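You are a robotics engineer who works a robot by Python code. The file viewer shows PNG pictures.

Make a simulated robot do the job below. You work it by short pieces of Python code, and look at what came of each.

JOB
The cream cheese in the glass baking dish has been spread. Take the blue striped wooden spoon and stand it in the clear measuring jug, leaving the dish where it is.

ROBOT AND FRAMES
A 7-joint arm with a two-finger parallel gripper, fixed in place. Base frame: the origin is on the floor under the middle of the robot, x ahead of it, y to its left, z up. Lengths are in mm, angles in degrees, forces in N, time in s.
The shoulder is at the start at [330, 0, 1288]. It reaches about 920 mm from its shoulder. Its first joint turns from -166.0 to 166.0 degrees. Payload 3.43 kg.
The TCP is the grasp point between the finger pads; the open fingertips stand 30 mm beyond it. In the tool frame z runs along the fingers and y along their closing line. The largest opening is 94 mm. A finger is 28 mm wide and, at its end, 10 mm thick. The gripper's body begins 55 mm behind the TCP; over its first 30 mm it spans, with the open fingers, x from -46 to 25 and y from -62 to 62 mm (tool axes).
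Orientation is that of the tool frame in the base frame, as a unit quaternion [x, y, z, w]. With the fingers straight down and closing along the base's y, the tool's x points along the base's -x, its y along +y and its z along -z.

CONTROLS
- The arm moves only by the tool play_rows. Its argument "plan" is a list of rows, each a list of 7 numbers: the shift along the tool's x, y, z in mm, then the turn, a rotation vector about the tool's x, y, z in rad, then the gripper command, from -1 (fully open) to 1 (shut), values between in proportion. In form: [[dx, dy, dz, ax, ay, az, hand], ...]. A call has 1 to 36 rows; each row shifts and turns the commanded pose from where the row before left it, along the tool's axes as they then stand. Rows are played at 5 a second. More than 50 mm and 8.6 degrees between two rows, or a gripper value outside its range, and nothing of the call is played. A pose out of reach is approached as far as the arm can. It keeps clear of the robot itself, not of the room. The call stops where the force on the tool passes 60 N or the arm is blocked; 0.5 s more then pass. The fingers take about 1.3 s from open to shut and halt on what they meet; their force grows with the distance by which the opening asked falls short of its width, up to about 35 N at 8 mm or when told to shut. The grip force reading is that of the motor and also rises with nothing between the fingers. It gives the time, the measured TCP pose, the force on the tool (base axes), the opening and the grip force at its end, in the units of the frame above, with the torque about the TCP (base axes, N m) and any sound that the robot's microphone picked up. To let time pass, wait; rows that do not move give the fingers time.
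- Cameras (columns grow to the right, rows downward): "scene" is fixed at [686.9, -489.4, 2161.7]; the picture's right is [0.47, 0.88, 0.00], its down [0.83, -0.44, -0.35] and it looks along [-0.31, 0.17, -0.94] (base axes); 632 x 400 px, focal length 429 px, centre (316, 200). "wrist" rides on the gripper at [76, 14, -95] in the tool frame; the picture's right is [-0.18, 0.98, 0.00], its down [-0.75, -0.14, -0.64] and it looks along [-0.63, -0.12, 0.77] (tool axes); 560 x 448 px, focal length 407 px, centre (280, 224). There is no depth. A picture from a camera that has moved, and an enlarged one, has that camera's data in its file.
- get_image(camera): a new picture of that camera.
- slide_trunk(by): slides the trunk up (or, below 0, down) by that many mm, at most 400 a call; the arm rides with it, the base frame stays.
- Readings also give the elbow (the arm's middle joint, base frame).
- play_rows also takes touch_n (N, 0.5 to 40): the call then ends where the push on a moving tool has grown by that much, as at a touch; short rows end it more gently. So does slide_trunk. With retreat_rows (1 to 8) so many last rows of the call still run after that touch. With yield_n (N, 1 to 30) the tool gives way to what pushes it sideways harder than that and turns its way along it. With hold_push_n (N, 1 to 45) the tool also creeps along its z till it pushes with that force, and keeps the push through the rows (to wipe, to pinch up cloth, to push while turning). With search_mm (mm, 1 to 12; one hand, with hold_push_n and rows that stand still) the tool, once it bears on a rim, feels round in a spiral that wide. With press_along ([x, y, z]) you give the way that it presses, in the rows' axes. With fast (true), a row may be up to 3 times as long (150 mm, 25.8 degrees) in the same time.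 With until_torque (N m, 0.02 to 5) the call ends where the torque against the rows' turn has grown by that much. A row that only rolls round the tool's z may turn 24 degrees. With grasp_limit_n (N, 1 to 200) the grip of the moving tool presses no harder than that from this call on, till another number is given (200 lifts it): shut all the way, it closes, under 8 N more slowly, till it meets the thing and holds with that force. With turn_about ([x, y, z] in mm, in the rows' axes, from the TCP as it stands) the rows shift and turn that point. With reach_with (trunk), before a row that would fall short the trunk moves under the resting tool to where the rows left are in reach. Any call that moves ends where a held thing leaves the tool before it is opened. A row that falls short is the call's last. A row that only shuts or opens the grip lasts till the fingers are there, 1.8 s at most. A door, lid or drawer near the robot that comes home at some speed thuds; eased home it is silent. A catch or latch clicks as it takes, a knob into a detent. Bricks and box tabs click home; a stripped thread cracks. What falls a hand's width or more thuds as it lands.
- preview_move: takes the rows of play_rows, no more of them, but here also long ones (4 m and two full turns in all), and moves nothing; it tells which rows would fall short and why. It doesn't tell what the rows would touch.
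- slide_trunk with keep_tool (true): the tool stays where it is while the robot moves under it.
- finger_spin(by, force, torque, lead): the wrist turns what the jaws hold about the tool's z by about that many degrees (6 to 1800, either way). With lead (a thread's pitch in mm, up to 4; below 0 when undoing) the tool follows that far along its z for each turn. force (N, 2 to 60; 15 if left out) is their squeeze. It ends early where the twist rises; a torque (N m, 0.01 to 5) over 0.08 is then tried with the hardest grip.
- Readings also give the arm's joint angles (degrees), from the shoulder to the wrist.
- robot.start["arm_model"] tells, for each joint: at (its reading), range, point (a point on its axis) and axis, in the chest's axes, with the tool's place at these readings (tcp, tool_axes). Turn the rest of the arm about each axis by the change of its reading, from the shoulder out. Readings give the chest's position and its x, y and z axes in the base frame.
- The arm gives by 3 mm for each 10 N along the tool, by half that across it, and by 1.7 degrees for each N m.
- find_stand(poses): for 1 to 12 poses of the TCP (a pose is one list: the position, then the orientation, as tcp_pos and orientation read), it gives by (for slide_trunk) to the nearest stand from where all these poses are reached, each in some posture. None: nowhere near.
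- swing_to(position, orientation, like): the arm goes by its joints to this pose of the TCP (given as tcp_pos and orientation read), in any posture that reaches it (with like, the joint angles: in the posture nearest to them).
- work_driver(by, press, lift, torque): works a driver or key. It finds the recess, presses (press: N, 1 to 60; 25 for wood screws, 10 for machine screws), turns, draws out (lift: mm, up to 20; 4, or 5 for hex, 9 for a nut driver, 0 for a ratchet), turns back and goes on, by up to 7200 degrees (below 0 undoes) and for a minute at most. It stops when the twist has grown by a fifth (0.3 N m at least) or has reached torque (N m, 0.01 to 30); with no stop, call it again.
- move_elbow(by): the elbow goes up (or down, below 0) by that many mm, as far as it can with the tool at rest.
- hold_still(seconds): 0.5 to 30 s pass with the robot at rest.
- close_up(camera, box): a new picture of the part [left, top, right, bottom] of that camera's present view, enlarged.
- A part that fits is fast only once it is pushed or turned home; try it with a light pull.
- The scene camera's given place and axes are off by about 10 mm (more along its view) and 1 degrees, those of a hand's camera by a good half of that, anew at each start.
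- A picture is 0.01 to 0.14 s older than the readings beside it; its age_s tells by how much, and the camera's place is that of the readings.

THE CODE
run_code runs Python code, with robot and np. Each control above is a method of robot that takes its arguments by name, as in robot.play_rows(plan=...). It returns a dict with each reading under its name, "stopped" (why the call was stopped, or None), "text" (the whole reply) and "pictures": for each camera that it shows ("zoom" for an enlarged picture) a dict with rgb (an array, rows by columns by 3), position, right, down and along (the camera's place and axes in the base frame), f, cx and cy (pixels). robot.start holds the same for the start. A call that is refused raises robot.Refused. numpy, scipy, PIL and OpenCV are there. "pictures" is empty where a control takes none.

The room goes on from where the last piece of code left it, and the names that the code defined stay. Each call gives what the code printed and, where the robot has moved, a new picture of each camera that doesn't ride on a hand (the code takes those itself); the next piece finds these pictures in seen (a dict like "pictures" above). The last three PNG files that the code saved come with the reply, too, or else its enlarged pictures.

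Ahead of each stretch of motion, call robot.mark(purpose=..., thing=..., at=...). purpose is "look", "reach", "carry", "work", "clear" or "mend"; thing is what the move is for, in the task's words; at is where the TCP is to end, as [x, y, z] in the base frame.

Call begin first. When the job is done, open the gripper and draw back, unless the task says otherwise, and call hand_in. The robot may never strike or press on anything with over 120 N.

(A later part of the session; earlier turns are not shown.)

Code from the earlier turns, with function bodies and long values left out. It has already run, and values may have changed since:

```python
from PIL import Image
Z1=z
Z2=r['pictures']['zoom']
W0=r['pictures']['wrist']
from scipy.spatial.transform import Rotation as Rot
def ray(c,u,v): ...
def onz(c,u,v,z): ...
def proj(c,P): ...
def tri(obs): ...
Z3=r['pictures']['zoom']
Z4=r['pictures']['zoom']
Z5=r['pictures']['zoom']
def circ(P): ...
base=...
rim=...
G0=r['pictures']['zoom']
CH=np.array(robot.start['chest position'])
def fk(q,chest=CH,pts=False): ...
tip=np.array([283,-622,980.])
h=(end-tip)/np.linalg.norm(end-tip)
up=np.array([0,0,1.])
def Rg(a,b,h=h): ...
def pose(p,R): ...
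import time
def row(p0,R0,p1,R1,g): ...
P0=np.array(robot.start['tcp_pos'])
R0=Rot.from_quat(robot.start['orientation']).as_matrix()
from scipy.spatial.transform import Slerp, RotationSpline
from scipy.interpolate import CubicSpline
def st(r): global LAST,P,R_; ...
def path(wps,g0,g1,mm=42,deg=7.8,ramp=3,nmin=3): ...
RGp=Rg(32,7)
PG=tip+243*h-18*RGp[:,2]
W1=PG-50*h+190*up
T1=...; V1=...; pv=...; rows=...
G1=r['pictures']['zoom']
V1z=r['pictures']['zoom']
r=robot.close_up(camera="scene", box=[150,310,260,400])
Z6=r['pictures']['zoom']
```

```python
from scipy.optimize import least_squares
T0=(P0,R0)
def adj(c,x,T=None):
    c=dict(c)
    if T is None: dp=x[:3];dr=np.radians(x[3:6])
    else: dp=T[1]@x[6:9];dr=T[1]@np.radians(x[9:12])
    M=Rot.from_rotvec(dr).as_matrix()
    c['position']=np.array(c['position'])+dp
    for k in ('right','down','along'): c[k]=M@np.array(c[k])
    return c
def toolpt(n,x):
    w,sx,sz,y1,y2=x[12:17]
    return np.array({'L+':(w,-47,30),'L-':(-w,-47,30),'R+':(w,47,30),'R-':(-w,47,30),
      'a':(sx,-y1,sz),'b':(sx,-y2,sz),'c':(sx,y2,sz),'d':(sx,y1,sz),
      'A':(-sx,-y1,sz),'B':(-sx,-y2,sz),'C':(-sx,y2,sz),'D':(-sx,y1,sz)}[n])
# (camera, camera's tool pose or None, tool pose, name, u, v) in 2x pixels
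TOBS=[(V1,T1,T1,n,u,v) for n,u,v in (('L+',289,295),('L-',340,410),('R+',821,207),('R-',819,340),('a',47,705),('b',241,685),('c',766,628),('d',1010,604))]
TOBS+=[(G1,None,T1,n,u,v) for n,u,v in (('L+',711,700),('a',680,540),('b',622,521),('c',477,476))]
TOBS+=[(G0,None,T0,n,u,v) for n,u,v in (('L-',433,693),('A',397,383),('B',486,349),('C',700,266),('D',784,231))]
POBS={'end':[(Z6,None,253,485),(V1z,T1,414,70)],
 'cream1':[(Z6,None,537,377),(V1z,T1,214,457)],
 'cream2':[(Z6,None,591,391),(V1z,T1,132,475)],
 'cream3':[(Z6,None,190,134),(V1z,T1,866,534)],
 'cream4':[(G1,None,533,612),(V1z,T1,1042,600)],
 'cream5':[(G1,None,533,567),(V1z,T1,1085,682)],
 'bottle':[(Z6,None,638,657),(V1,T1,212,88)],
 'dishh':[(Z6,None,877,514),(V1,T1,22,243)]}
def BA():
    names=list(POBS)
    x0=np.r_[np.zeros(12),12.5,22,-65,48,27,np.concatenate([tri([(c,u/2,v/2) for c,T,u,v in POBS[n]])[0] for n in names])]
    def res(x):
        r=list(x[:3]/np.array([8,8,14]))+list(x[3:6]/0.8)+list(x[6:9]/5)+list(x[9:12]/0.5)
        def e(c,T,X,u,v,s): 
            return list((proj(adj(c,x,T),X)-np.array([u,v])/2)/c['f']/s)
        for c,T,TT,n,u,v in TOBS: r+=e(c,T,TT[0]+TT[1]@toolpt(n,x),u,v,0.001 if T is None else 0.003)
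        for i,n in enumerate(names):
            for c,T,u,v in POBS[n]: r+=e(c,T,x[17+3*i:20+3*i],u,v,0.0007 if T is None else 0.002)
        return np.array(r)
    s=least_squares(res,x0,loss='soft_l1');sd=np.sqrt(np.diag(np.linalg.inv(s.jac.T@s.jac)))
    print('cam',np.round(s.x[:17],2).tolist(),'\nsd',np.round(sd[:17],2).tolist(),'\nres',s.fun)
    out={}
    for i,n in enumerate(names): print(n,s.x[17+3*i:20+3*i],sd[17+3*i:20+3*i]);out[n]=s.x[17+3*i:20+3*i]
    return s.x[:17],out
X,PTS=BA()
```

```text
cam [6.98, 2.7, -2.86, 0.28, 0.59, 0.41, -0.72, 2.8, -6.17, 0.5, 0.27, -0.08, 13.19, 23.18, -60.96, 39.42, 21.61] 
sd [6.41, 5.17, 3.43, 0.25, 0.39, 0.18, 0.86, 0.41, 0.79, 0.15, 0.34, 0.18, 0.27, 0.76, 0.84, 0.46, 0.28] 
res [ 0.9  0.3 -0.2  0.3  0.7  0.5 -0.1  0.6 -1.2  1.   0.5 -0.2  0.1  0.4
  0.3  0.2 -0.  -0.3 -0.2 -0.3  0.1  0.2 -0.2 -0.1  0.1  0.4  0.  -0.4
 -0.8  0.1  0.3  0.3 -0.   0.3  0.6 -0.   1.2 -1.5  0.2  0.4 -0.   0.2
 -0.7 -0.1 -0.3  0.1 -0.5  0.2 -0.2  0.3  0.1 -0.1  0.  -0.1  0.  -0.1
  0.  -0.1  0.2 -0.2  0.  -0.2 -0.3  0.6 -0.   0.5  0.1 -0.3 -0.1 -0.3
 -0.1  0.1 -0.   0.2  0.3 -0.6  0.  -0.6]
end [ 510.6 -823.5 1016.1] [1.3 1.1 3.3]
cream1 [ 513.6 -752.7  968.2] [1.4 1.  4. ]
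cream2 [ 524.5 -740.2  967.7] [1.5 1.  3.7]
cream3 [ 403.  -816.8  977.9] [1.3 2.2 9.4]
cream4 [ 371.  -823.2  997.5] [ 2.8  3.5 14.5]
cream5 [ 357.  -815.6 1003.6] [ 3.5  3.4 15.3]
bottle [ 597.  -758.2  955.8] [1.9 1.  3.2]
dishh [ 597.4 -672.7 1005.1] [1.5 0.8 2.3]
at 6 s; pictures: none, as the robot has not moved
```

```python
zs=1012
tip=onz(adj(Z3,X),330,60,zs);end=onz(adj(V1z,X,T1),207,35,zs);mid=onz(adj(V1,X,T1),533/2,560/2,zs)
h=(end-mid)/np.linalg.norm(end-mid);print(tip,end,mid,h*100,(end-tip)/np.linalg.norm(end-tip)*100,np.linalg.norm(end-tip))
rimp=onz(adj(V1z,X,T1),450/2,340/2,1005);print('rim s',(rimp-tip)@h)
for z in (920,930,940,950):
    a=onz(adj(Z1,X),235,2,z);b=onz(adj(Z2,X),440,156,z);d=(b-a)/np.linalg.norm(b-a);n=np.array([-d[1],d[0],0])
    print(z,[round(float((onz(adj(W0,X,T0),u,v,z)-a)@n),1) for u,v in ((0,102),(100,155),(335,280))])
L=np.linalg.norm(end-tip)
CHn=np.array(LAST['chest position'])
for s,a,b in ((236,26,0),(236,28,0),(236,30,0),(236,26,4),(236,24,5)):
    Rr=Rg(a,b,h);p=end-(L-s)*h-16*Rr[:,2];print(s,a,b,p,np.linalg.norm(p-205*Rr[:,2]-CHn))
RGp=Rg(28,4,h);PG=end-(L-236)*h-16*RGp[:,2]
W2=PG-12*h+70*up
rows,pp,RR=path([(P,R_),(W2,RGp)],-1,-0.1,mm=30,ramp=2)
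pv=robot.preview_move(plan=rows)['text'];print(W2,len(rows),pv)
if 'every row is in reach' in pv:
    robot.mark(purpose="reach",thing="blue striped wooden spoon",at=[float(v) for v in PG])
    r=robot.play_rows(plan=rows);st(r);print(r['text'])
    time.sleep(0.3)
    V2=robot.get_image(camera="wrist")['pictures']['wrist'];T2=(P.copy(),R_.copy())
    print(R_.T@(V2['position']-P))
    Image.fromarray(V2['rgb']).resize((1120,896),Image.LANCZOS).save('v2.png')
```

```text
[ 290.6 -612.9 1012. ] [ 511.8 -824.7 1012. ] [ 379.8 -690.5 1012. ] [ 70.1 -71.3   0. ] [ 72.2 -69.1   0. ] 306.28088096734984
rim s 263.9781457869449
920 [-2.8, -5.7, -16.2]
930 [6.6, 3.8, -6.5]
940 [16.1, 13.3, 3.2]
950 [25.5, 22.8, 12.8]
236 26 0 [ 457.6 -769.6 1026.4] 708.9721642615475
236 28 0 [ 457.2 -769.2 1026.1] 703.563688469579
236 30 0 [ 456.9 -768.9 1025.9] 698.2900084265661
236 26 4 [ 458.3 -768.9 1026.3] 700.2697169646395
236 24 5 [ 458.9 -769.  1026.6] 703.5612300501973
[ 449.5 -760.  1096.1] 6 every row is in reach
time_s: 7.9
tcp_pos: [448.5, -757.8, 1096.2]
orientation: [0.897, -0.368, 0.21, 0.125]
ft_force: [-0.5, 0.3, -0.2]
ft_torque: [0.03, 0.0, 0.01]
gripper_width: 51.3
grip_force: 0.0
joint angles: [63.4, 98.5, 95.1, 54.9, 106.0, 79.1, -75.8]
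elbow: [459.0, -345.7, 1236.8]
joints allow a turn about the tool's z of: [250.0, -100.0]
trunk travel left (down, up): [-383.0, 227.0]
chest position: [329.6, 0.1, 1187.8]
chest axes: [[1.0, 0.0, -0.0001], [0.0, 1.0, 0.0001], [0.0001, -0.0001, 1.0]]
[ 77.9  14.5 -93.4]
at 8 s; pictures: scene, v2.png
```

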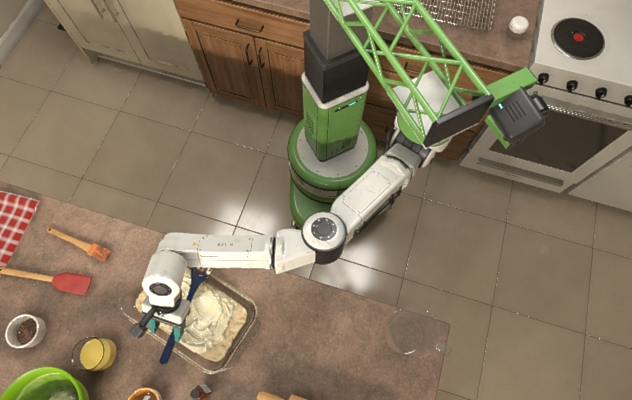

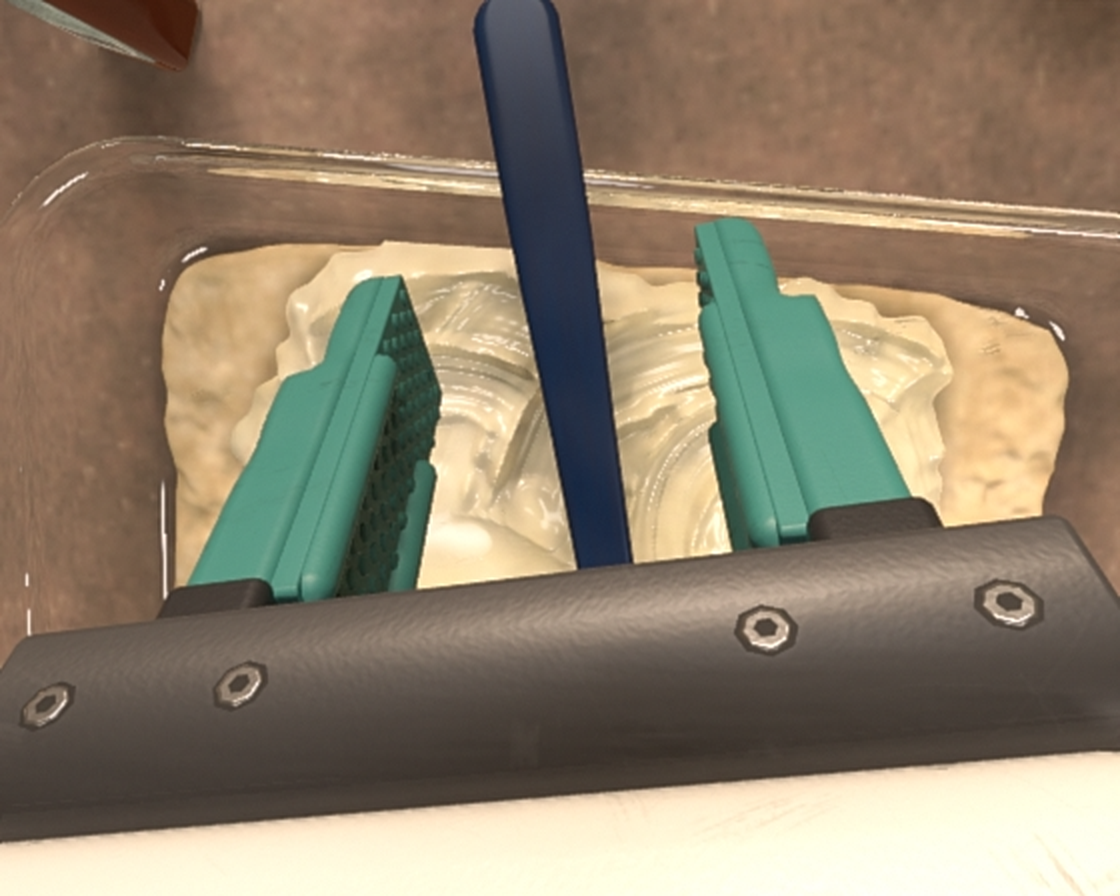

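```python
import cv2
r=robot.close_up(camera="wrist", box=[130,0,400,216]);V2z=r['pictures']['zoom'];Image.fromarray(V2z['rgb']).resize((1120,896),Image.LANCZOS).save('b.png');print(r['text'])
r=robot.close_up(camera="scene", box=[115,280,225,370]);G2=r['pictures']['zoom'];Image.fromarray(G2['rgb']).resize((1264,800),Image.LANCZOS).save('a.png')
print(V2['position'],V2z['position'],V1['position'],V1z['position'])
for c,T in ((W0,T0),(V1,T1),(V2,T2)): print(T[1].T@(c['position']-T[0]),1000*T[1].T@c['along'],1000*T[1].T@c['right'])
POBS['cream1'].append((V2,T2,385,241));POBS['cream2'].append((V2,T2,335,253));POBS['cream4'].append((V2,T2,924,317));POBS['cream5'].append((V2,T2,951,371));POBS['cream3'].append((V2,T2,808,278))
POBS['bottle'].append((V2,T2,178,71))
X,PTS=BA()
def ortho(c,z,x0,y0,n,m,s=0.5,ex=None,ey=None):
    gx,gy=np.meshgrid(np.arange(n)*s,np.arange(m)*s)
    ex=np.array([1,0,0.]) if ex is None else ex;ey=np.array([0,1,0.]) if ey is None else ey
    Q=np.array([x0,y0,z])+gx[...,None]*ex+gy[...,None]*ey
    uv=proj(c,Q).astype(np.float32)-0.5
    return cv2.remap(c['rgb'],uv[...,0],uv[...,1],cv2.INTER_LINEAR)
def bp(i):
    g=i.astype(np.float32).mean(2);g=cv2.GaussianBlur(g,(0,0),2)-cv2.GaussianBlur(g,(0,0),10);return (g-g.mean())/g.std()
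for uv in ((170,35),(350,40),(450,55)):
    best=[]
    for z in np.arange(900,975,2.):
        c0=onz(adj(V2,X,T2),*uv,z)
        a=bp(ortho(adj(V1,X,T1),z,c0[0]-18,c0[1]-18,72,72));b=bp(ortho(adj(V2,X,T2),z,c0[0]-18,c0[1]-18,72,72));c=bp(ortho(adj(Z1,X),z,c0[0]-18,c0[1]-18,72,72))
        best.append((z,(a*b).mean(),(b*c).mean()))
    best=np.array(best);print(uv,best[best[:,1].argmax()].round(2).tolist(),best[best[:,2].argmax()].round(2).tolist())
```

```text
2.07 times; it has an f, cx and cy of its own
[ 461.5 -779.9 1216. ] [ 461.5 -779.9 1216. ] [ 428.  -759.3 1304.4] [ 428.  -759.3 1304.4]
[ 77.3  13.7 -96.3] [-630.2 -117.7  767.5] [-185.2  982.6   -1.4]
[ 76.6  12.9 -94.1] [-631.8 -118.4  766.1] [-185.   982.7   -0.6]
[ 77.9  14.5 -93.4] [-633.3 -116.   765.2] [-181.4  983.5   -1. ]
cam [4.45, 1.32, -1.24, 0.35, 0.41, 0.36, -0.48, 2.18, -6.5, 0.22, 0.23, -0.28, 13.23, 23.67, -61.49, 39.14, 21.45] 
sd [3.59, 3.97, 1.8, 0.18, 0.21, 0.15, 0.73, 0.41, 0.91, 0.16, 0.24, 0.19, 0.27, 0.8, 0.96, 0.46, 0.28] 
res [ 0.6  0.2 -0.1  0.4  0.5  0.4 -0.1  0.4 -1.3  0.4  0.5 -0.6 -0.5  0.2
 -0.4  0.2 -0.9 -0.2 -1.3 -0.2  0.1  0.6  0.3  0.1  0.6  0.2  0.1 -0.8
 -0.8 -0.  -0.1  0.2 -0.3  0.3  0.6  0.1  1.  -1.6  0.6  0.3  0.2  0.1
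 -0.7  0.  -0.4  0.2 -1.   0.4 -0.3  0.7  0.1 -0.1  1.7  0.1 -0.9 -0.2
  0.1  0.   2.3 -0.1 -0.9  0.1 -0.6 -0.2  1.  -0.3 -1.4  0.3 -0.1  1.4
  1.6 -0.3 -0.5  1.   0.8 -0.3  0.4 -1.5  0.   0.3  0.3 -0.3  1.5  1.3
 -0.7 -1.3  0.5 -1.   0.  -0.9]
end [ 510.7 -824.8 1012.9] [1. 1. 3.]
cream1 [ 513.3 -754.1  961.1] [0.9 0.7 2.7]
cream2 [ 524.3 -741.7  960. ] [0.9 0.7 2.5]
cream3 [ 400.6 -820.4  965.9] [1.6 1.3 6. ]
cream4 [ 364.1 -831.7  967.1] [2.6 2.  7.4]
cream5 [ 349.6 -823.   974.3] [1.9 1.2 4.4]
bottle [ 597.3 -759.1  949.7] [1.2 0.8 2.1]
dishh [ 597.8 -673.  1002.1] [1.2 0.9 1.9]
(170, 35) [900.0, 0.18, 0.0] [908.0, 0.12, 0.14]
(350, 40) [936.0, 0.58, 0.27] [942.0, 0.54, 0.33]
(450, 55) [956.0, 0.69, 0.95] [952.0, 0.66, 0.96]
at 8 s; pictures: b.png, a.png
```

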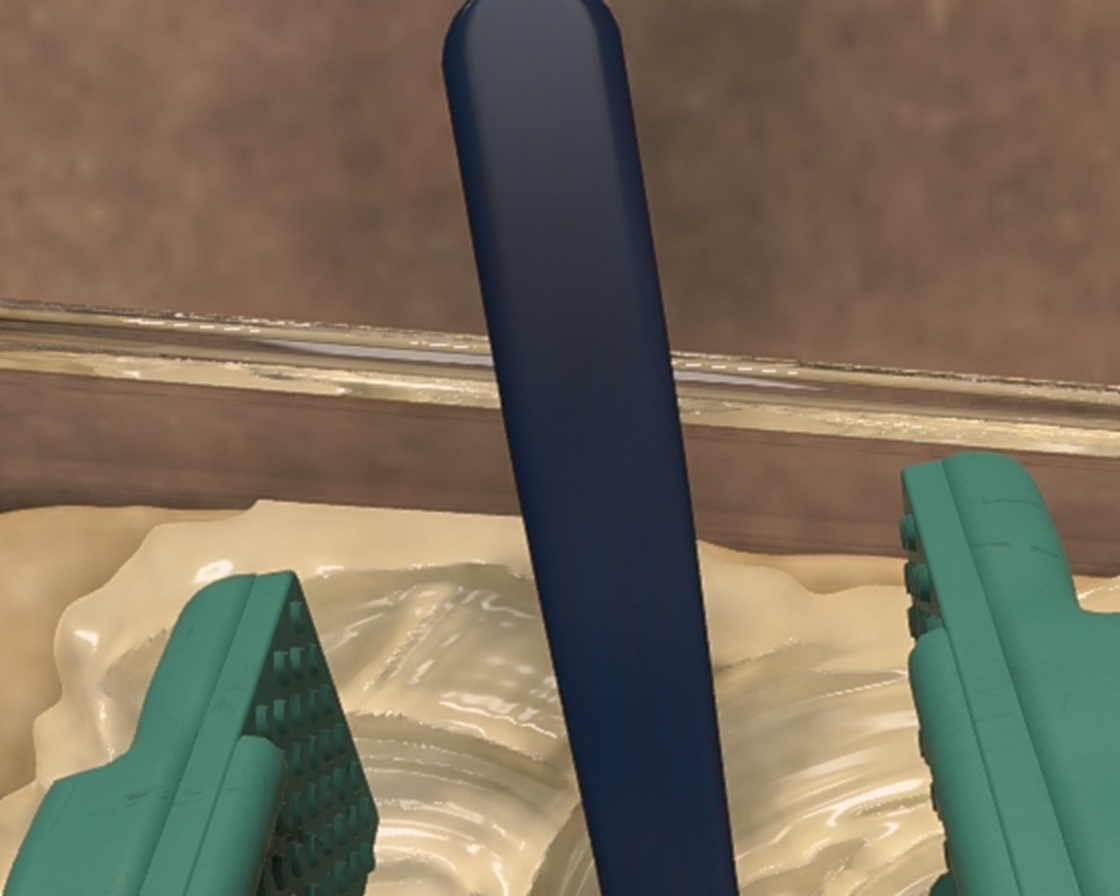

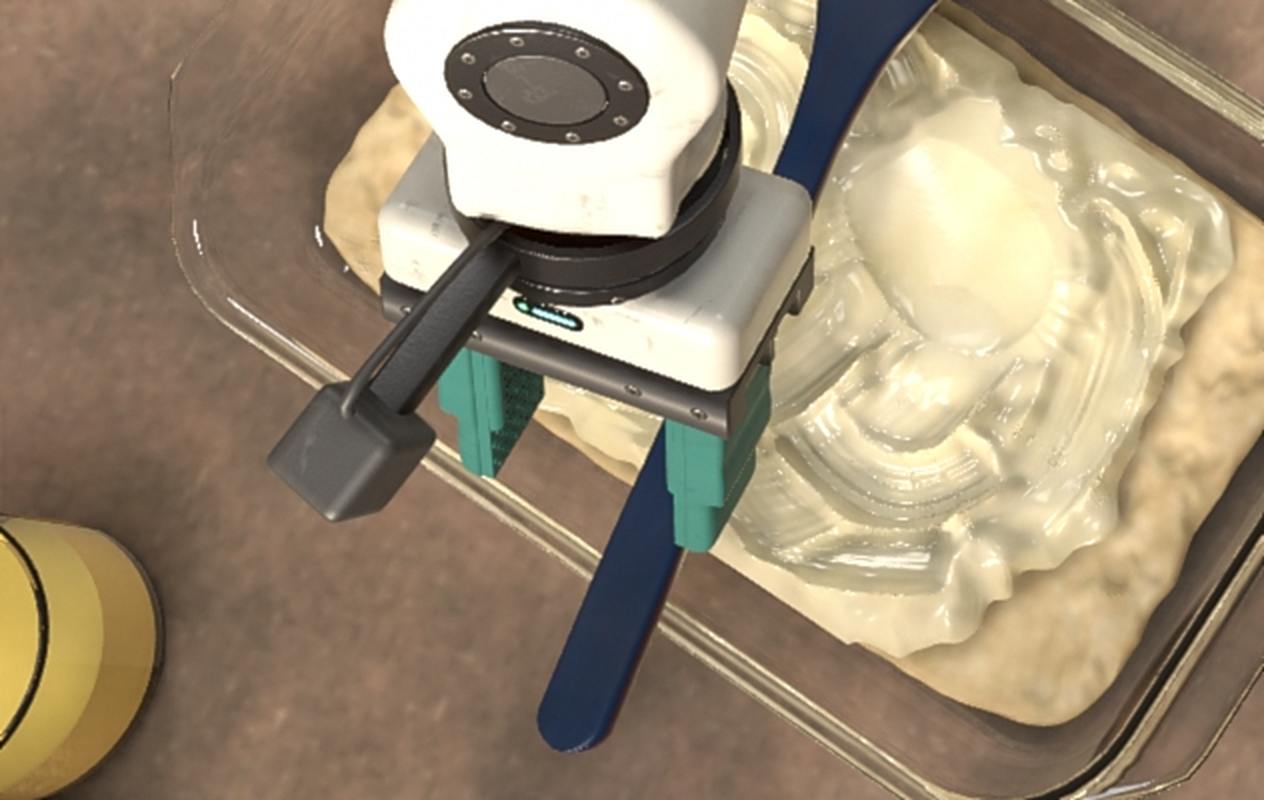

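```python
_tp=toolpt
def toolpt(n,x):
    if isinstance(n,tuple): return np.array([n[0]*x[12],n[1],30.])
    return _tp(n,x)
TOBS+=[(G2,None,T2,n,u,v) for n,u,v in (((1,-25.6),675,543),((1,25.6),496,476),('a',699,412),('b',633,390),('c',477,335))]
TOBS+=[(V2z,T2,T2,n,u,v) for n,u,v in (((1,-25.6),294,571),((1,25.6),902,469))]
X,PTS=BA()
def centerline(c,v0,v1,u0,u1):
    im=c['rgb'].astype(float);m=(im[...,2]-im[...,0]>4)|(im.sum(2)<130)
    out=[]
    for v in range(v0,v1,4):
        ii=np.where(m[v,u0:u1])[0]
        if len(ii)>4: out.append((u0+ii.min(),u0+ii.max()+1,v+0.5))
    return np.array(out)
def plane(c,cl):
    D=np.array([ray(c,(a+b)/2,v) for a,b,v in cl]);n=np.linalg.svd(D)[2][-1];return n,n@c['position']
c1=adj(V1z,X,T1);c2=adj(V2z,X,T2);c3=adj(Z5,X)
l1=centerline(c1,70,445,160,310);l2=centerline(c2,40,445,200,400);l3=centerline(c3,5,340,190,400)
n3,d3=plane(c3,l3)
for c,l in ((c1,l1),(c2,l2)):
    for a,b,v in l[::14]:
        d=ray(c,(a+b)/2,v);Q=c['position']+d*(d3-n3@c['position'])/(n3@d)
        print(Q,round((Q-end)@h+L,1),round(np.linalg.norm(onz(c,a,v,Q[2])-onz(c,b,v,Q[2])),1))
    print()
for z in (1000,1010,1020,1030,1040):print(z,onz(adj(Z3,X),330,60,z),np.cross(h,onz(adj(Z3,X),330,60,z)-end)[2])
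cj=adj(Z4,X)
for z in (930,940,950): print(z,circ([onz(cj,u,v,z) for u,v in base]))
for z in (1070,1080,1090,1100,1110): print(z,circ([onz(cj,u,v,z) for u,v in rim]))
for u,v in ((300,395),(490,410),(690,425),(900,445)):
    Q=onz(c2,u/2,v/2,1002);print('rim inner',(Q-end)@h+L,np.cross(h,Q-end)[2])
```

```text
cam [3.91, 0.01, -1.18, 0.46, 0.37, 0.36, -0.55, 2.24, -6.38, 0.34, 0.13, -0.21, 13.55, 23.96, -61.81, 38.86, 21.29] 
sd [3.48, 3.97, 1.68, 0.18, 0.2, 0.15, 0.63, 0.4, 0.75, 0.14, 0.21, 0.19, 0.33, 0.73, 0.84, 0.46, 0.28] 
res [ 0.5  0.  -0.1  0.6  0.5  0.4 -0.1  0.4 -1.3  0.7  0.3 -0.4 -0.3 -1.2
  0.4 -0.  -0.1 -1.8 -0.5 -0.4  0.2  0.4  0.2  0.   0.6  0.2  0.3 -0.6
 -1.7  0.4 -1.2  0.3 -1.3  0.4 -0.1  0.3  0.9 -1.4  0.9  0.1  0.4  0.
 -0.8  0.1 -0.6  0.4  0.3 -0.9  1.1  0.5  0.5 -0.2  0.8 -0.4  0.5 -0.3
 -3.5  2.4 -5.4  3.2 -1.1  0.5 -0.3  0.7  0.1 -0.1  1.9 -0.  -0.9 -0.
  0.1  0.1  2.5 -0.2 -0.8  0.2 -0.6 -0.2  1.2 -0.4 -1.8  0.3 -0.3  1.2
  1.9 -0.3 -0.7  1.1  0.5 -0.3  0.5 -1.8 -0.2  0.4  0.2 -0.2  1.6  1.2
 -0.8 -1.   0.5 -1.   0.  -0.9]
end [ 510.8 -824.  1012.3] [0.9 0.9 3. ]
cream1 [ 513.5 -753.2  960.4] [0.8 0.6 2.6]
cream2 [ 524.5 -740.8  959.3] [0.8 0.6 2.4]
cream3 [ 400.5 -819.8  964.2] [1.5 1.4 6.2]
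cream4 [ 363.8 -831.   965.8] [2.7 2.2 8.1]
cream5 [ 349.9 -822.1  974.4] [1.8 1.2 4.4]
bottle [ 597.5 -758.2  949.3] [1.  0.7 2. ]
dishh [ 598.  -672.1 1002.1] [1.1 0.8 1.9]
[ 502.7 -815.7 1014.3] 293.5 20.2
[ 490.  -802.9 1014.6] 275.5 20.4
[ 477.1 -790.  1014.5] 257.2 20.2
[ 464.  -776.8 1014.8] 238.6 19.7
[ 450.6 -763.5 1014.6] 219.7 18.2
[ 437.  -749.8 1014.9] 200.5 16.9
[ 423.3 -736.  1015.3] 181.0 15.7

[ 501.9 -816.5 1010.4] 293.5 21.1
[ 493.2 -807.7 1010.9] 281.1 21.1
[ 484.2 -798.8 1010.8] 268.5 21.1
[ 475.1 -789.6 1010.9] 255.6 20.9
[ 465.7 -780.3 1010.8] 242.3 20.4
[ 456.1 -770.7 1011. ] 228.7 19.2
[ 446.3 -760.8 1011.2] 214.8 18.4
[ 436.1 -750.7 1011. ] 200.4 17.4

1000 [ 287.5 -612.8 1000. ] -11.26870287005275
1010 [ 291.  -611.8 1010. ] -8.045854265363033
1020 [ 294.5 -610.7 1020. ] -4.82300566067326
1030 [ 297.9 -609.6 1030. ] -1.600157055983459
1040 [ 301.4 -608.6 1040. ] 1.6226915487063138
930 (array([ 733.6, -235.4]), np.float64(49.63959181458307), np.float64(0.7601945299393412))
940 (array([ 733.2, -237.5]), np.float64(49.23618928101787), np.float64(0.7540167112230715))
950 (array([ 732.9, -239.6]), np.float64(48.83278674745618), np.float64(0.747838892506794))
1070 (array([ 734.7, -233.7]), np.float64(59.902275549302445), np.float64(0.2031884838007836))
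1080 (array([ 734.3, -236.1]), np.float64(59.352976728996914), np.float64(0.2013252625220013))
1090 (array([ 733.9, -238.4]), np.float64(58.803677908687696), np.float64(0.1994620412432152))
1100 (array([ 733.5, -240.8]), np.float64(58.254379088392675), np.float64(0.19759881996442571))
1110 (array([ 733.1, -243.1]), np.float64(57.70508026808602), np.float64(0.1957355986856622))
rim inner 264.8254988985332 34.137066977602885
rim inner 259.26645141749873 10.950781540850684
rim inner 253.5129249818527 -13.452108964164932
rim inner 246.9695345085471 -38.98704458221191
at 8 s; pictures: none, as the robot has not moved
```

```python
A_=np.array([502.2,-816.2,1012.]);B_=np.array([436.5,-750.3,1012.4]);h=(A_-B_)/np.linalg.norm(A_-B_)
SG=229.;GP=B_+h*(SG-200.4)
RGp=Rg(24.5,4,h);PG=GP-15*RGp[:,2]
print(PG,np.linalg.norm(PG-205*RGp[:,2]-CHn))
rows,pp,RR=path([((P+W2)/2,R_),(PG,RGp)],-0.1,0.15,mm=22,ramp=2)
pv=robot.preview_move(plan=rows)['text'];print(len(rows),pv)
if 'every row is in reach' in pv:
    robot.mark(purpose="reach",thing="blue striped wooden spoon",at=[float(v) for v in PG])
    r=robot.play_rows(plan=rows);st(r);print(r['text'])
    V3=robot.get_image(camera="wrist")['pictures']['wrist'];T3=(P.copy(),R_.copy())
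    print(R_.T@(V3['position']-P))
    Image.fromarray(V3['rgb']).resize((1120,896),Image.LANCZOS).save('v3.png')
    r=robot.close_up(camera="scene", box=[130,290,220,370]);G3=r['pictures']['zoom'];Image.fromarray(G3['rgb']).resize((1264,800),Image.LANCZOS).save('a.png')
```

```text
[ 453.  -765.5 1025.9] 701.0562559120109
6 every row is in reach
time_s: 9.7
tcp_pos: [450.3, -765.2, 1026.8]
orientation: [0.905, -0.368, 0.18, 0.114]
ft_force: [-0.6, -0.6, -0.4]
ft_torque: [-0.03, 0.0, -0.04]
gripper_width: 40.1
grip_force: 0.0
joint angles: [66.5, 92.8, 96.3, 47.2, 105.3, 75.0, -72.5]
elbow: [443.9, -353.0, 1201.2]
joints allow a turn about the tool's z of: [240.0, -100.0]
trunk travel left (down, up): [-383.0, 227.0]
chest position: [329.6, 0.1, 1187.8]
chest axes: [[1.0, 0.0, -0.0001], [0.0, 1.0, 0.0001], [0.0001, -0.0001, 1.0]]
[ 78.4  14.5 -93.3]
at 10 s; pictures: scene, v3.png, a.png
```

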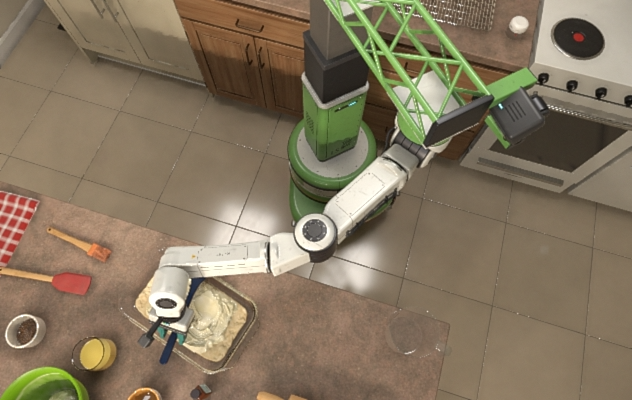

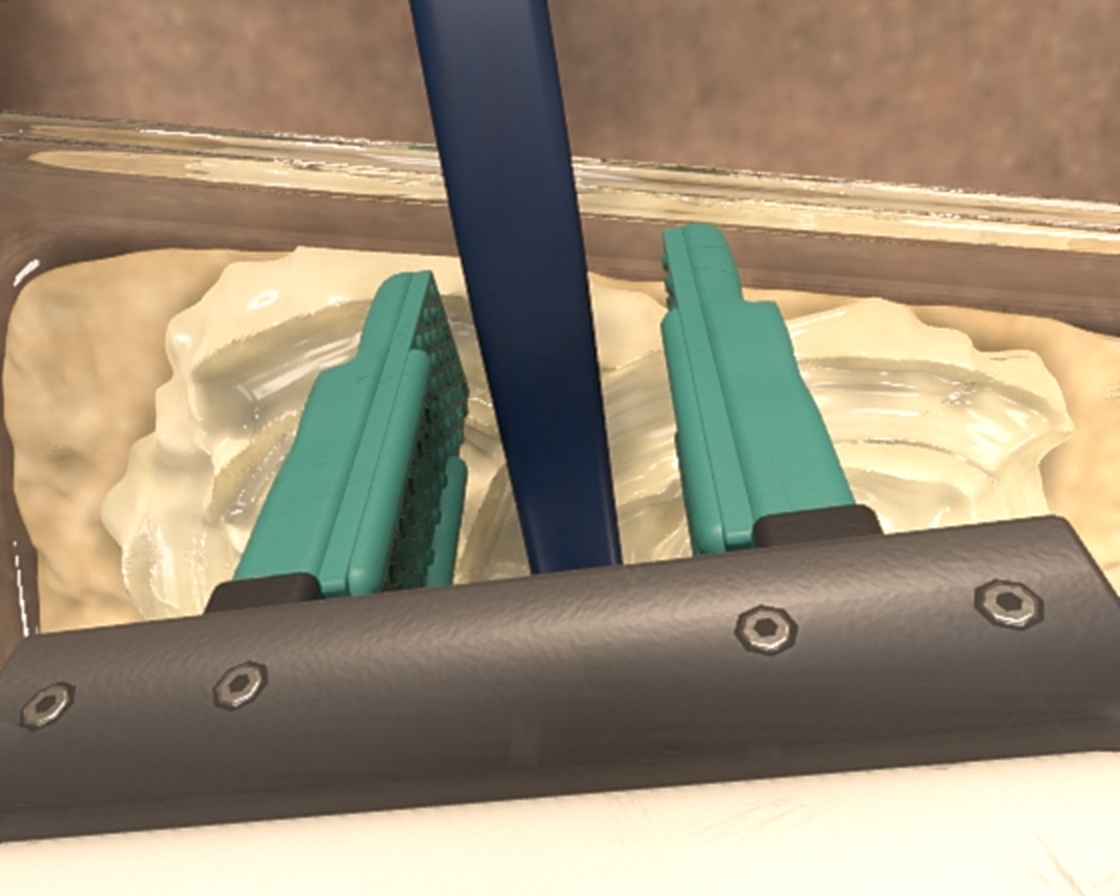

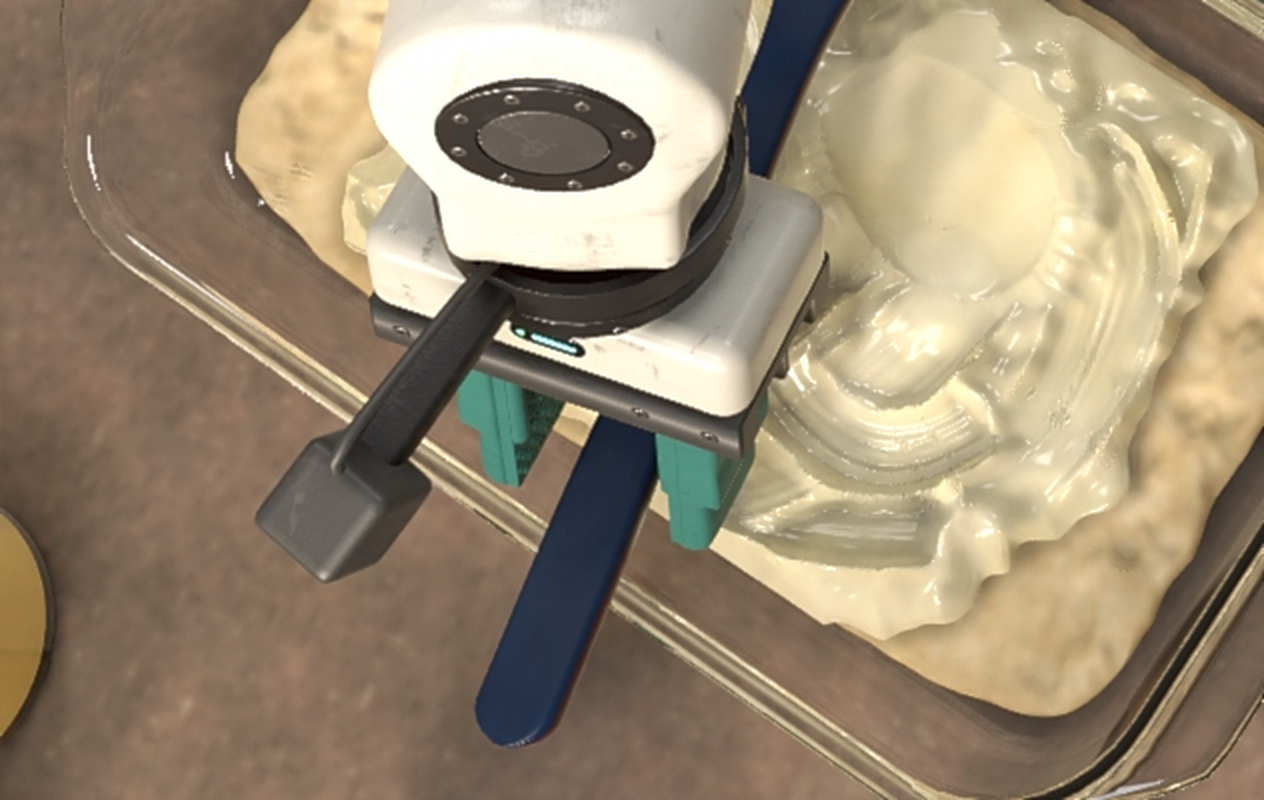

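```python
robot.mark(purpose="reach",thing="blue striped wooden spoon",at=[float(v) for v in PG])
r=robot.play_rows(plan=[[0,-2.5,1,0,0,0,0.35],[0,0,0,0,0,0,1]]);st(r);print(r['text'])
V4=robot.get_image(camera="wrist")['pictures']['wrist'];T4=(P.copy(),R_.copy())
print(R_.T@(V4['position']-P))
Image.fromarray(V4['rgb']).resize((1120,896),Image.LANCZOS).save('v4.png')
r=robot.close_up(camera="scene", box=[110,230,270,390]);G4=r['pictures']['zoom'];Image.fromarray(G4['rgb']).resize((1264,800),Image.LANCZOS).save('a.png')
```

```text
time_s: 10.5
tcp_pos: [454.4, -764.4, 1025.3]
orientation: [0.905, -0.368, 0.18, 0.115]
ft_force: [-0.4, -0.3, 1.6]
ft_torque: [-0.01, 0.06, -0.01]
gripper_width: 19.8
grip_force: 35.1
joint angles: [65.9, 92.8, 96.3, 48.0, 105.4, 75.0, -72.7]
elbow: [445.6, -351.4, 1199.9]
joints allow a turn about the tool's z of: [240.0, -100.0]
trunk travel left (down, up): [-383.0, 227.0]
chest position: [329.6, 0.1, 1187.8]
chest axes: [[1.0, 0.0, -0.0001], [0.0, 1.0, 0.0001], [0.0001, -0.0001, 1.0]]
[ 77.2  15.6 -94.5]
at 11 s; pictures: scene, v4.png, a.png
```

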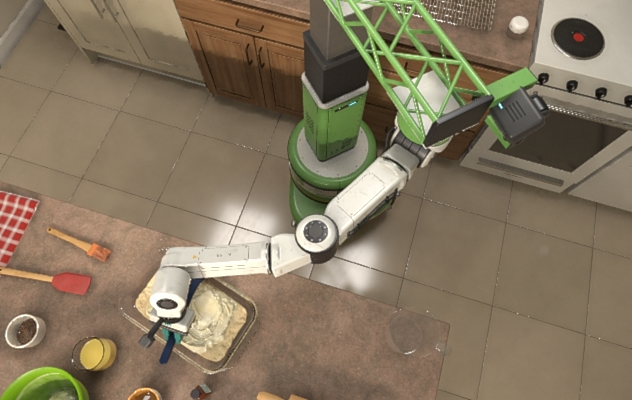

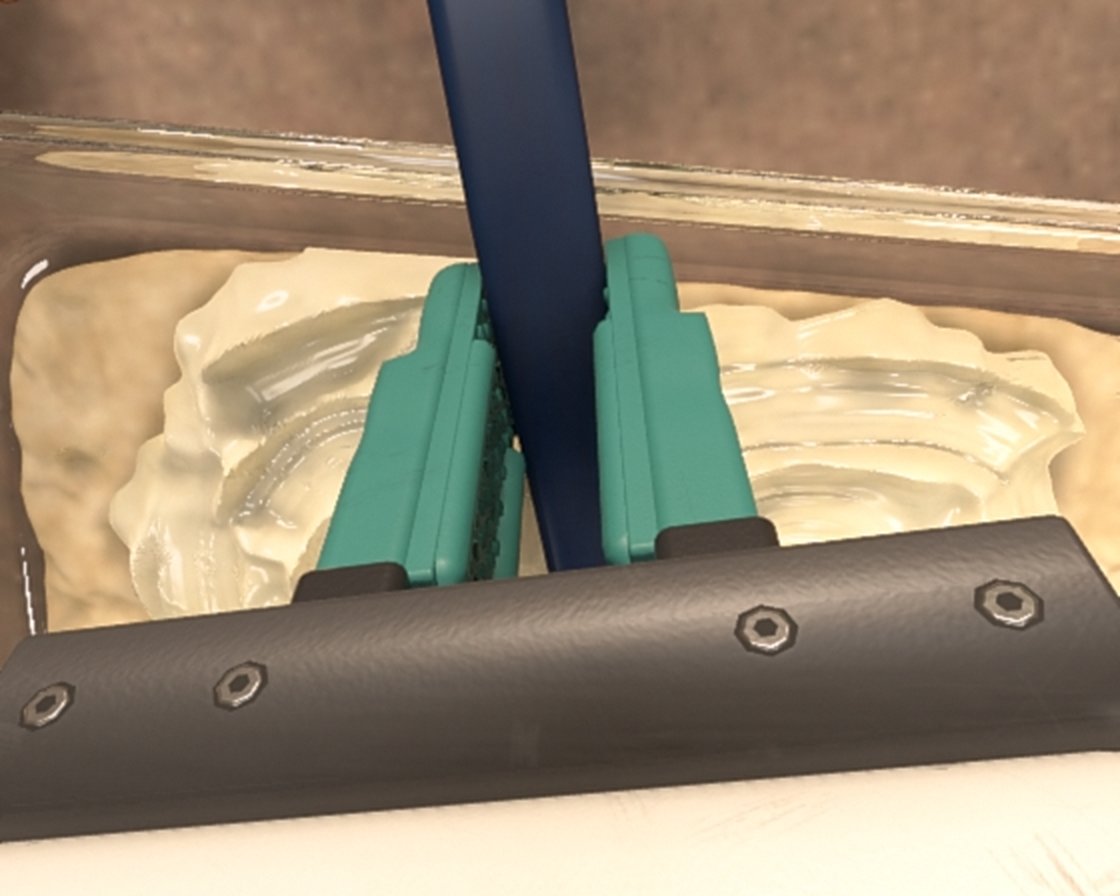

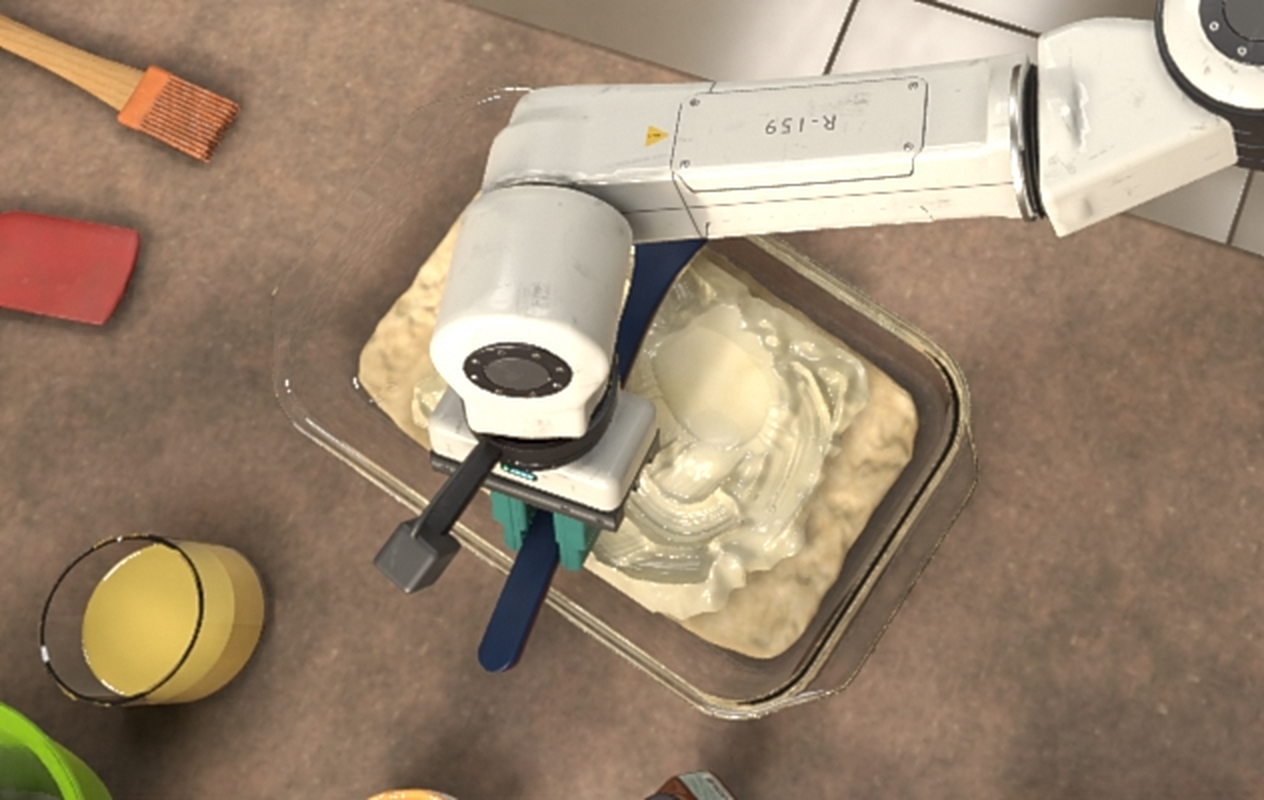

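```python
Pg=np.array([453.3,-764.2,1025.7]);Rgr=T4[1]
c3z=adj(Z3,X)
for z in (1010,1020,1030,1040):
    Q=onz(c3z,333,60,z);print(z,Q,np.cross(h,Q-B_)[2],(Q-B_)@h+200.4,[np.cross(h,onz(c3z,u,v,z)-B_)[2].round(1) for u,v in ((250,125),(360,163),(275,200))])
def ik(p,R,q,chest,it=30):
    q=np.array(q,float)
    for _ in range(it):
        p0,R0_=fk(q,chest);e=np.r_[(p-p0)/1000,0.3*Rot.from_matrix(R@R0_.T).as_rotvec()]
        if np.linalg.norm(e)<1e-5:break
        J=np.zeros((6,7))
        for i in range(7):
            qq=q.copy();qq[i]+=0.01;p1,R1=fk(qq,chest);J[:,i]=np.r_[(p1-p0)/1000,0.3*Rot.from_matrix(R1@R0_.T).as_rotvec()]/0.01
        q+=J.T@np.linalg.solve(J@J.T+1e-9*np.eye(6),e)
    return q
# spoon frame: x toward the handle's end, z = the bowl's open side; origin on the handle's axis abreast of the tip
sx=h;sz=up-(up@h)*h;sz/=np.linalg.norm(sz);SR=np.c_[sx,np.cross(sz,sx),sz];SO=B_-200.4*h
SRt=Rgr.T@SR;SOt=Rgr.T@(SO-Pg);print(SOt,SRt*100)
JC=np.array([733.7,-237.3,0]);ZF=942;ZR=1085;TIPS=np.array([0,0,18.])
def place(az,lean,tip_r,tip_z,side=0):
    d=np.array([np.cos(np.radians(az)),np.sin(np.radians(az)),0]);l=np.radians(lean)
    x=d*np.sin(l)+up*np.cos(l);z=-d*np.cos(l)+up*np.sin(l);Rs=np.c_[x,np.cross(z,x),z]
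    o=JC+d*tip_r+up*tip_z+side*np.cross(up,d)-Rs@TIPS
    Rt=Rs@SRt.T;return o-Rt@SOt,Rt
for dz in (100,150,200):
  for az in (-45,-55):
    ch=CHn+dz*up
    pre=place(az,26,-25,ZR+30);fin=place(az,27,-40,ZF)
    rows,pp,RR=path([(Pg+dz*up,Rgr),pre],1,1);r2=path([pre,fin],1,1)
    q=np.array(LAST['joint angles'])
    for p_,Rr in zip(pp,RR): q=ik(p_,Rr,q,ch)
    print(dz,az,pre[0],q,fk(q,ch,True)[2][3])
    for p_,Rr in zip(r2[1],r2[2]): q=ik(p_,Rr,q,ch)
    print('    ',fin[0],q,fk(q,ch,True)[2][3],fin[1][:,2]*100)
```

```text
1010 [ 291.7 -610.5 1010. ] -3.864382111469453 -0.8723268150386332 [np.float64(-29.3), np.float64(27.7), np.float64(-3.8)]
1020 [ 295.1 -609.4 1020. ] -0.6643475564590062 0.7888233105903169 [np.float64(-25.9), np.float64(30.6), np.float64(-0.6)]
1030 [ 298.6 -608.4 1030. ] 2.535686998551327 2.4499734362192953 [np.float64(-22.4), np.float64(33.5), np.float64(2.6)]
1040 [ 302.1 -607.3 1040. ] 5.735721553561731 4.111123561848359 [np.float64(-19.0), np.float64(36.5), np.float64(5.8)]
[-207.6    1.5  -79.9] [[ 91.    2.9  41.4]
 [ -0.2 -99.7   7.6]
 [ 41.5  -7.  -90.7]]
100 -45 [ 789.3 -289.9 1312.6] [-38.1  90.5  96.8 131.9 187.6  45.1 -98. ] [ 644.6  199.7 1286.8]
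     [ 781.1 -281.7 1137.8] [-42.8  66.7 112.9 123.5 213.9  37.8 -96.2] [ 598.9  202.3 1127.8] [ 65.5 -75.4  -4.2]
100 -55 [ 779.3 -298.8 1312.6] [-39.4  85.   93.5 130.4 182.5  32.1 -88.5] [ 638.5  206.1 1253.7]
     [ 772.6 -289.3 1137.8] [-46.1  60.  108.7 122.9 203.3  22.6 -80.3] [ 573.5  202.8 1091.9] [ 51.5 -85.6  -4.2]
150 -45 [ 789.3 -289.9 1312.6] [ -38.    87.9  104.2  129.8  198.5   44.4 -104. ] [ 643.8  199.7 1315.6]
     [ 781.1 -281.7 1137.8] [ -43.2   64.4  117.5  117.2  225.8   35.1 -105.8] [ 590.5  199.9 1161.9] [ 65.5 -75.4  -4.2]
150 -55 [ 779.3 -298.8 1312.6] [-40.1  81.1 100.  128.1 194.2  30.1 -93.9] [ 633.   207.3 1274.5]
     [ 772.6 -289.3 1137.8] [-48.3  54.6 111.9 116.4 215.4  16.5 -86.8] [ 551.1  196.7 1111.4] [ 51.5 -85.6  -4.2]
200 -45 [ 789.3 -289.9 1312.6] [ -37.5   85.7  111.1  126.4  209.2   44.1 -110.8] [ 643.5  197.2 1347. ]
     [ 781.1 -281.7 1137.8] [ -42.3   63.4  121.6  110.1  238.2   34.6 -118.1] [ 589.6  194.  1204.1] [ 65.5 -75.4  -4.2]
200 -55 [ 779.3 -298.8 1312.6] [-40.7  76.9 105.5 124.5 206.   27.7 -99.7] [ 625.4  206.9 1294.3]
     [ 772.6 -289.3 1137.8] [-51.4  47.  112.7 108.9 228.8   8.7 -93.6] [ 519.7  182.9 1124.4] [ 51.5 -85.6  -4.2]
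at 11 s; pictures: none, as the robot has not moved
```

```python
TIPS=np.array([1,0,10.])
cj=adj(Z4,X)
for u,v in ((462,133),(400,163),(305,215),(300,270),(310,320),(320,370),(333,430),(360,513)):
    Q=onz(cj,u/2,v/2,ZR)-JC;print(round(np.degrees(np.arctan2(Q[1],Q[0]))),round(np.hypot(Q[0],Q[1]),1),end=' | ')
print()
for dz in (120,160):
  for az in (-100,-110):
    ch=CHn+dz*up
    pre=place(az,26,-20,ZR+30);fin=place(az,30,-40,ZF)
    rows,pp,RR=path([(Pg+dz*up,Rgr),pre],1,1);r2=path([pre,fin],1,1)
    q=np.array(LAST['joint angles']);Q=[]
    for p_,Rr in zip(pp,RR): 
        q=ik(p_,Rr,q,ch);Q.append(q)
        if dz==160 and az==-110: print('       ',q,p_,p_+Rr@(SOt+SRt@TIPS))
    print(dz,az,pre[0],q,fk(q,ch,True)[2][3],np.abs(np.diff(Q,axis=0)).max(0))
    for p_,Rr in zip(r2[1],r2[2]): q=ik(p_,Rr,q,ch)
    print('    ',fin[0],q,fk(q,ch,True)[2][3],fin[1][:,2]*100)
```

```text
179 59.2 | -167 61.6 | -148 71.0 | -139 67.6 | -131 63.1 | -122 60.1 | -110 58.6 | -93 58.8 | 
120 -100 [ 722.9 -310.4 1315.2] [-38.  104.3 106.7 120.2 139.1 -31.4 -50.4] [ 637.   194.9 1389.1] [ 9.1  5.   3.7 12.7  5.5 15.   6. ]
     [ 724.  -304.2 1135.1] [-34.2  90.4 123.1 113.6 146.7 -31.7 -38. ] [ 654.   183.1 1290.4] [-24.1 -96.6  -9.4]
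120 -110 [ 710.4 -307.4 1315.2] [-32.2 115.3 117.2 116.  134.2 -50.1 -46.7] [ 637.2  154.9 1451. ] [ 9.3 10.2  7.2 12.8  6.1 19.8  7.9]
     [ 712.5 -301.5 1135.1] [-26.4  99.8 132.3 109.4 142.  -47.6 -34.8] [ 673.1  139.9 1346.2] [-40.5 -90.9  -9.4]
160 -100 [ 722.9 -310.4 1315.2] [-37.7  97.1 108.4 118.7 147.5 -29.5 -52.3] [ 643.6  198.3 1381.9] [ 9.6  3.4  3.  13.2  6.5 14.5  5.9]
     [ 724.  -304.2 1135.1] [-34.4  83.8 124.2 109.1 154.6 -32.1 -40.6] [ 649.5  181.8 1287.2] [-24.1 -96.6  -9.4]
        [ 65.7  92.7  96.4  48.4 105.6  74.9 -73. ] [ 453.3 -764.2 1185.7] [ 295.7 -609.1 1183.3]
        [ 61.3  93.   96.3  56.4 107.2  74.3 -76. ] [ 458.2 -755.4 1188.2] [ 303.7 -597.4 1181.5]
        [ 54.3  93.6  96.3  68.3 110.1  72.9 -79.8] [ 468.1 -737.8 1193.2] [ 320.  -574.5 1177.9]
        [ 45.8  94.2  96.3  81.5 114.5  70.2 -83.1] [ 483.  -711.5 1200.6] [ 344.8 -541.2 1172.2]
        [ 35.9  94.4  96.3  94.7 120.5  66.3 -85. ] [ 502.7 -676.4 1210.6] [ 378.8 -499.3 1164.2]
        [ 26.8  94.   96.1 105.  126.6  62.  -84.9] [ 522.5 -641.2 1220.6] [ 413.5 -460.  1156. ]
        [ 18.1  92.8  95.9 113.  132.4  57.  -83. ] [ 542.3 -606.1 1230.5] [ 448.9 -423.5 1147.9]
        [  9.5  91.1  95.7 119.2 137.1  51.1 -79.4] [ 562.1 -570.9 1240.5] [ 484.5 -389.9 1140.1]
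        [  1.   89.4  95.7 123.7 140.2  43.9 -74.3] [ 581.8 -535.8 1250.4] [ 520.3 -359.  1132.8]
        [ -7.3  88.4  96.2 126.8 140.9  35.  -67.9] [ 601.6 -500.7 1260.4] [ 556.  -330.8 1126.4]
        [-15.1  89.   97.5 128.4 139.2  24.  -60.6] [ 621.4 -465.5 1270.3] [ 591.3 -305.3 1121. ]
        [-21.9  92.4 100.3 128.5 135.4  10.2 -53.3] [ 641.2 -430.4 1280.3] [ 626.1 -282.3 1116.9]
        [-26.9  99.1 105.5 126.9 132.2  -7.  -47.6] [ 661.  -395.3 1290.3] [ 660.1 -261.6 1114.2]
        [-29.7 105.4 111.8 123.3 133.3 -24.8 -45.7] [ 680.7 -360.1 1300.2] [ 693.2 -243.  1113.1]
        [-31.2 107.4 115.3 119.5 136.8 -36.4 -46.3] [ 695.6 -333.8 1307.7] [ 717.2 -230.3 1113.5]
        [-32.  107.9 117.  116.5 139.4 -43.5 -46.8] [ 705.5 -316.2 1312.7] [ 732.9 -222.3 1114.4]
        [-32.3 107.9 117.7 114.9 140.6 -46.8 -47. ] [ 710.4 -307.4 1315.2] [ 740.5 -218.5 1115. ]
160 -110 [ 710.4 -307.4 1315.2] [-32.3 107.9 117.7 114.9 140.6 -46.8 -47. ] [ 650.2  163.8 1445.3] [ 9.8  6.7  6.3 13.3  6.1 17.9  7.3]
     [ 712.5 -301.5 1135.1] [-26.7  92.9 132.5 105.2 148.  -46.6 -36.1] [ 674.   142.8 1341.8] [-40.5 -90.9  -9.4]
at 11 s; pictures: none, as the robot has not moved
```

```python
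AZ=-100
fin=place(AZ,28,-36,ZF)
V4z=robot.close_up(camera="wrist", box=[130,0,400,216])['pictures']['zoom']
robot.mark(purpose="carry",thing="blue striped wooden spoon",at=[float(v) for v in fin[0]])
r=robot.slide_trunk(by=120);st(r);print(r['text'])
V5=robot.get_image(camera="wrist")['pictures']['wrist'];T5=(P.copy(),R_.copy())
V5z=robot.close_up(camera="wrist", box=[130,0,400,216])['pictures']['zoom']
Image.fromarray(V5['rgb']).resize((1120,896),Image.LANCZOS).save('v5.png')
print(centerline(V4z,4,240,150,400)[::14].tolist());print(centerline(V5z,4,240,150,400)[::14].tolist())
r=robot.close_up(camera="scene", box=[100,230,260,390]);G5=r['pictures']['zoom'];Image.fromarray(G5['rgb']).resize((1264,800),Image.LANCZOS).save('a.png')
pre=place(AZ,26,-10,ZR+40)
rows,pp,RR=path([(P,R_),pre],1,1,mm=36,deg=6)
print(len(rows),robot.preview_move(plan=rows+[row(*pre,*fin,1)])['text'])
```

```text
time_s: 12.2
tcp_pos: [454.1, -765.1, 1144.6]
orientation: [0.905, -0.369, 0.181, 0.114]
ft_force: [-0.2, -0.2, -1.1]
ft_torque: [-0.03, -0.07, -0.01]
gripper_width: 19.8
grip_force: 34.4
joint angles: [65.7, 92.7, 96.4, 48.4, 105.6, 75.0, -73.0]
elbow: [449.5, -355.8, 1320.6]
trunk travel left (down, up): [-503.0, 107.0]
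chest position: [330.7, -0.3, 1307.2]
chest axes: [[1.0, 0.0, -0.0001], [0.0, 1.0, 0.0001], [0.0001, -0.0001, 1.0]]
[[174.0, 317.0, 4.5], [185.0, 326.0, 60.5], [196.0, 335.0, 116.5], [207.0, 343.0, 172.5], [217.0, 351.0, 228.5]]
[[174.0, 317.0, 4.5], [185.0, 326.0, 60.5], [195.0, 335.0, 116.5], [206.0, 343.0, 172.5], [217.0, 351.0, 228.5]]
19 every row is in reach
at 12 s; pictures: scene, v5.png, a.png
```

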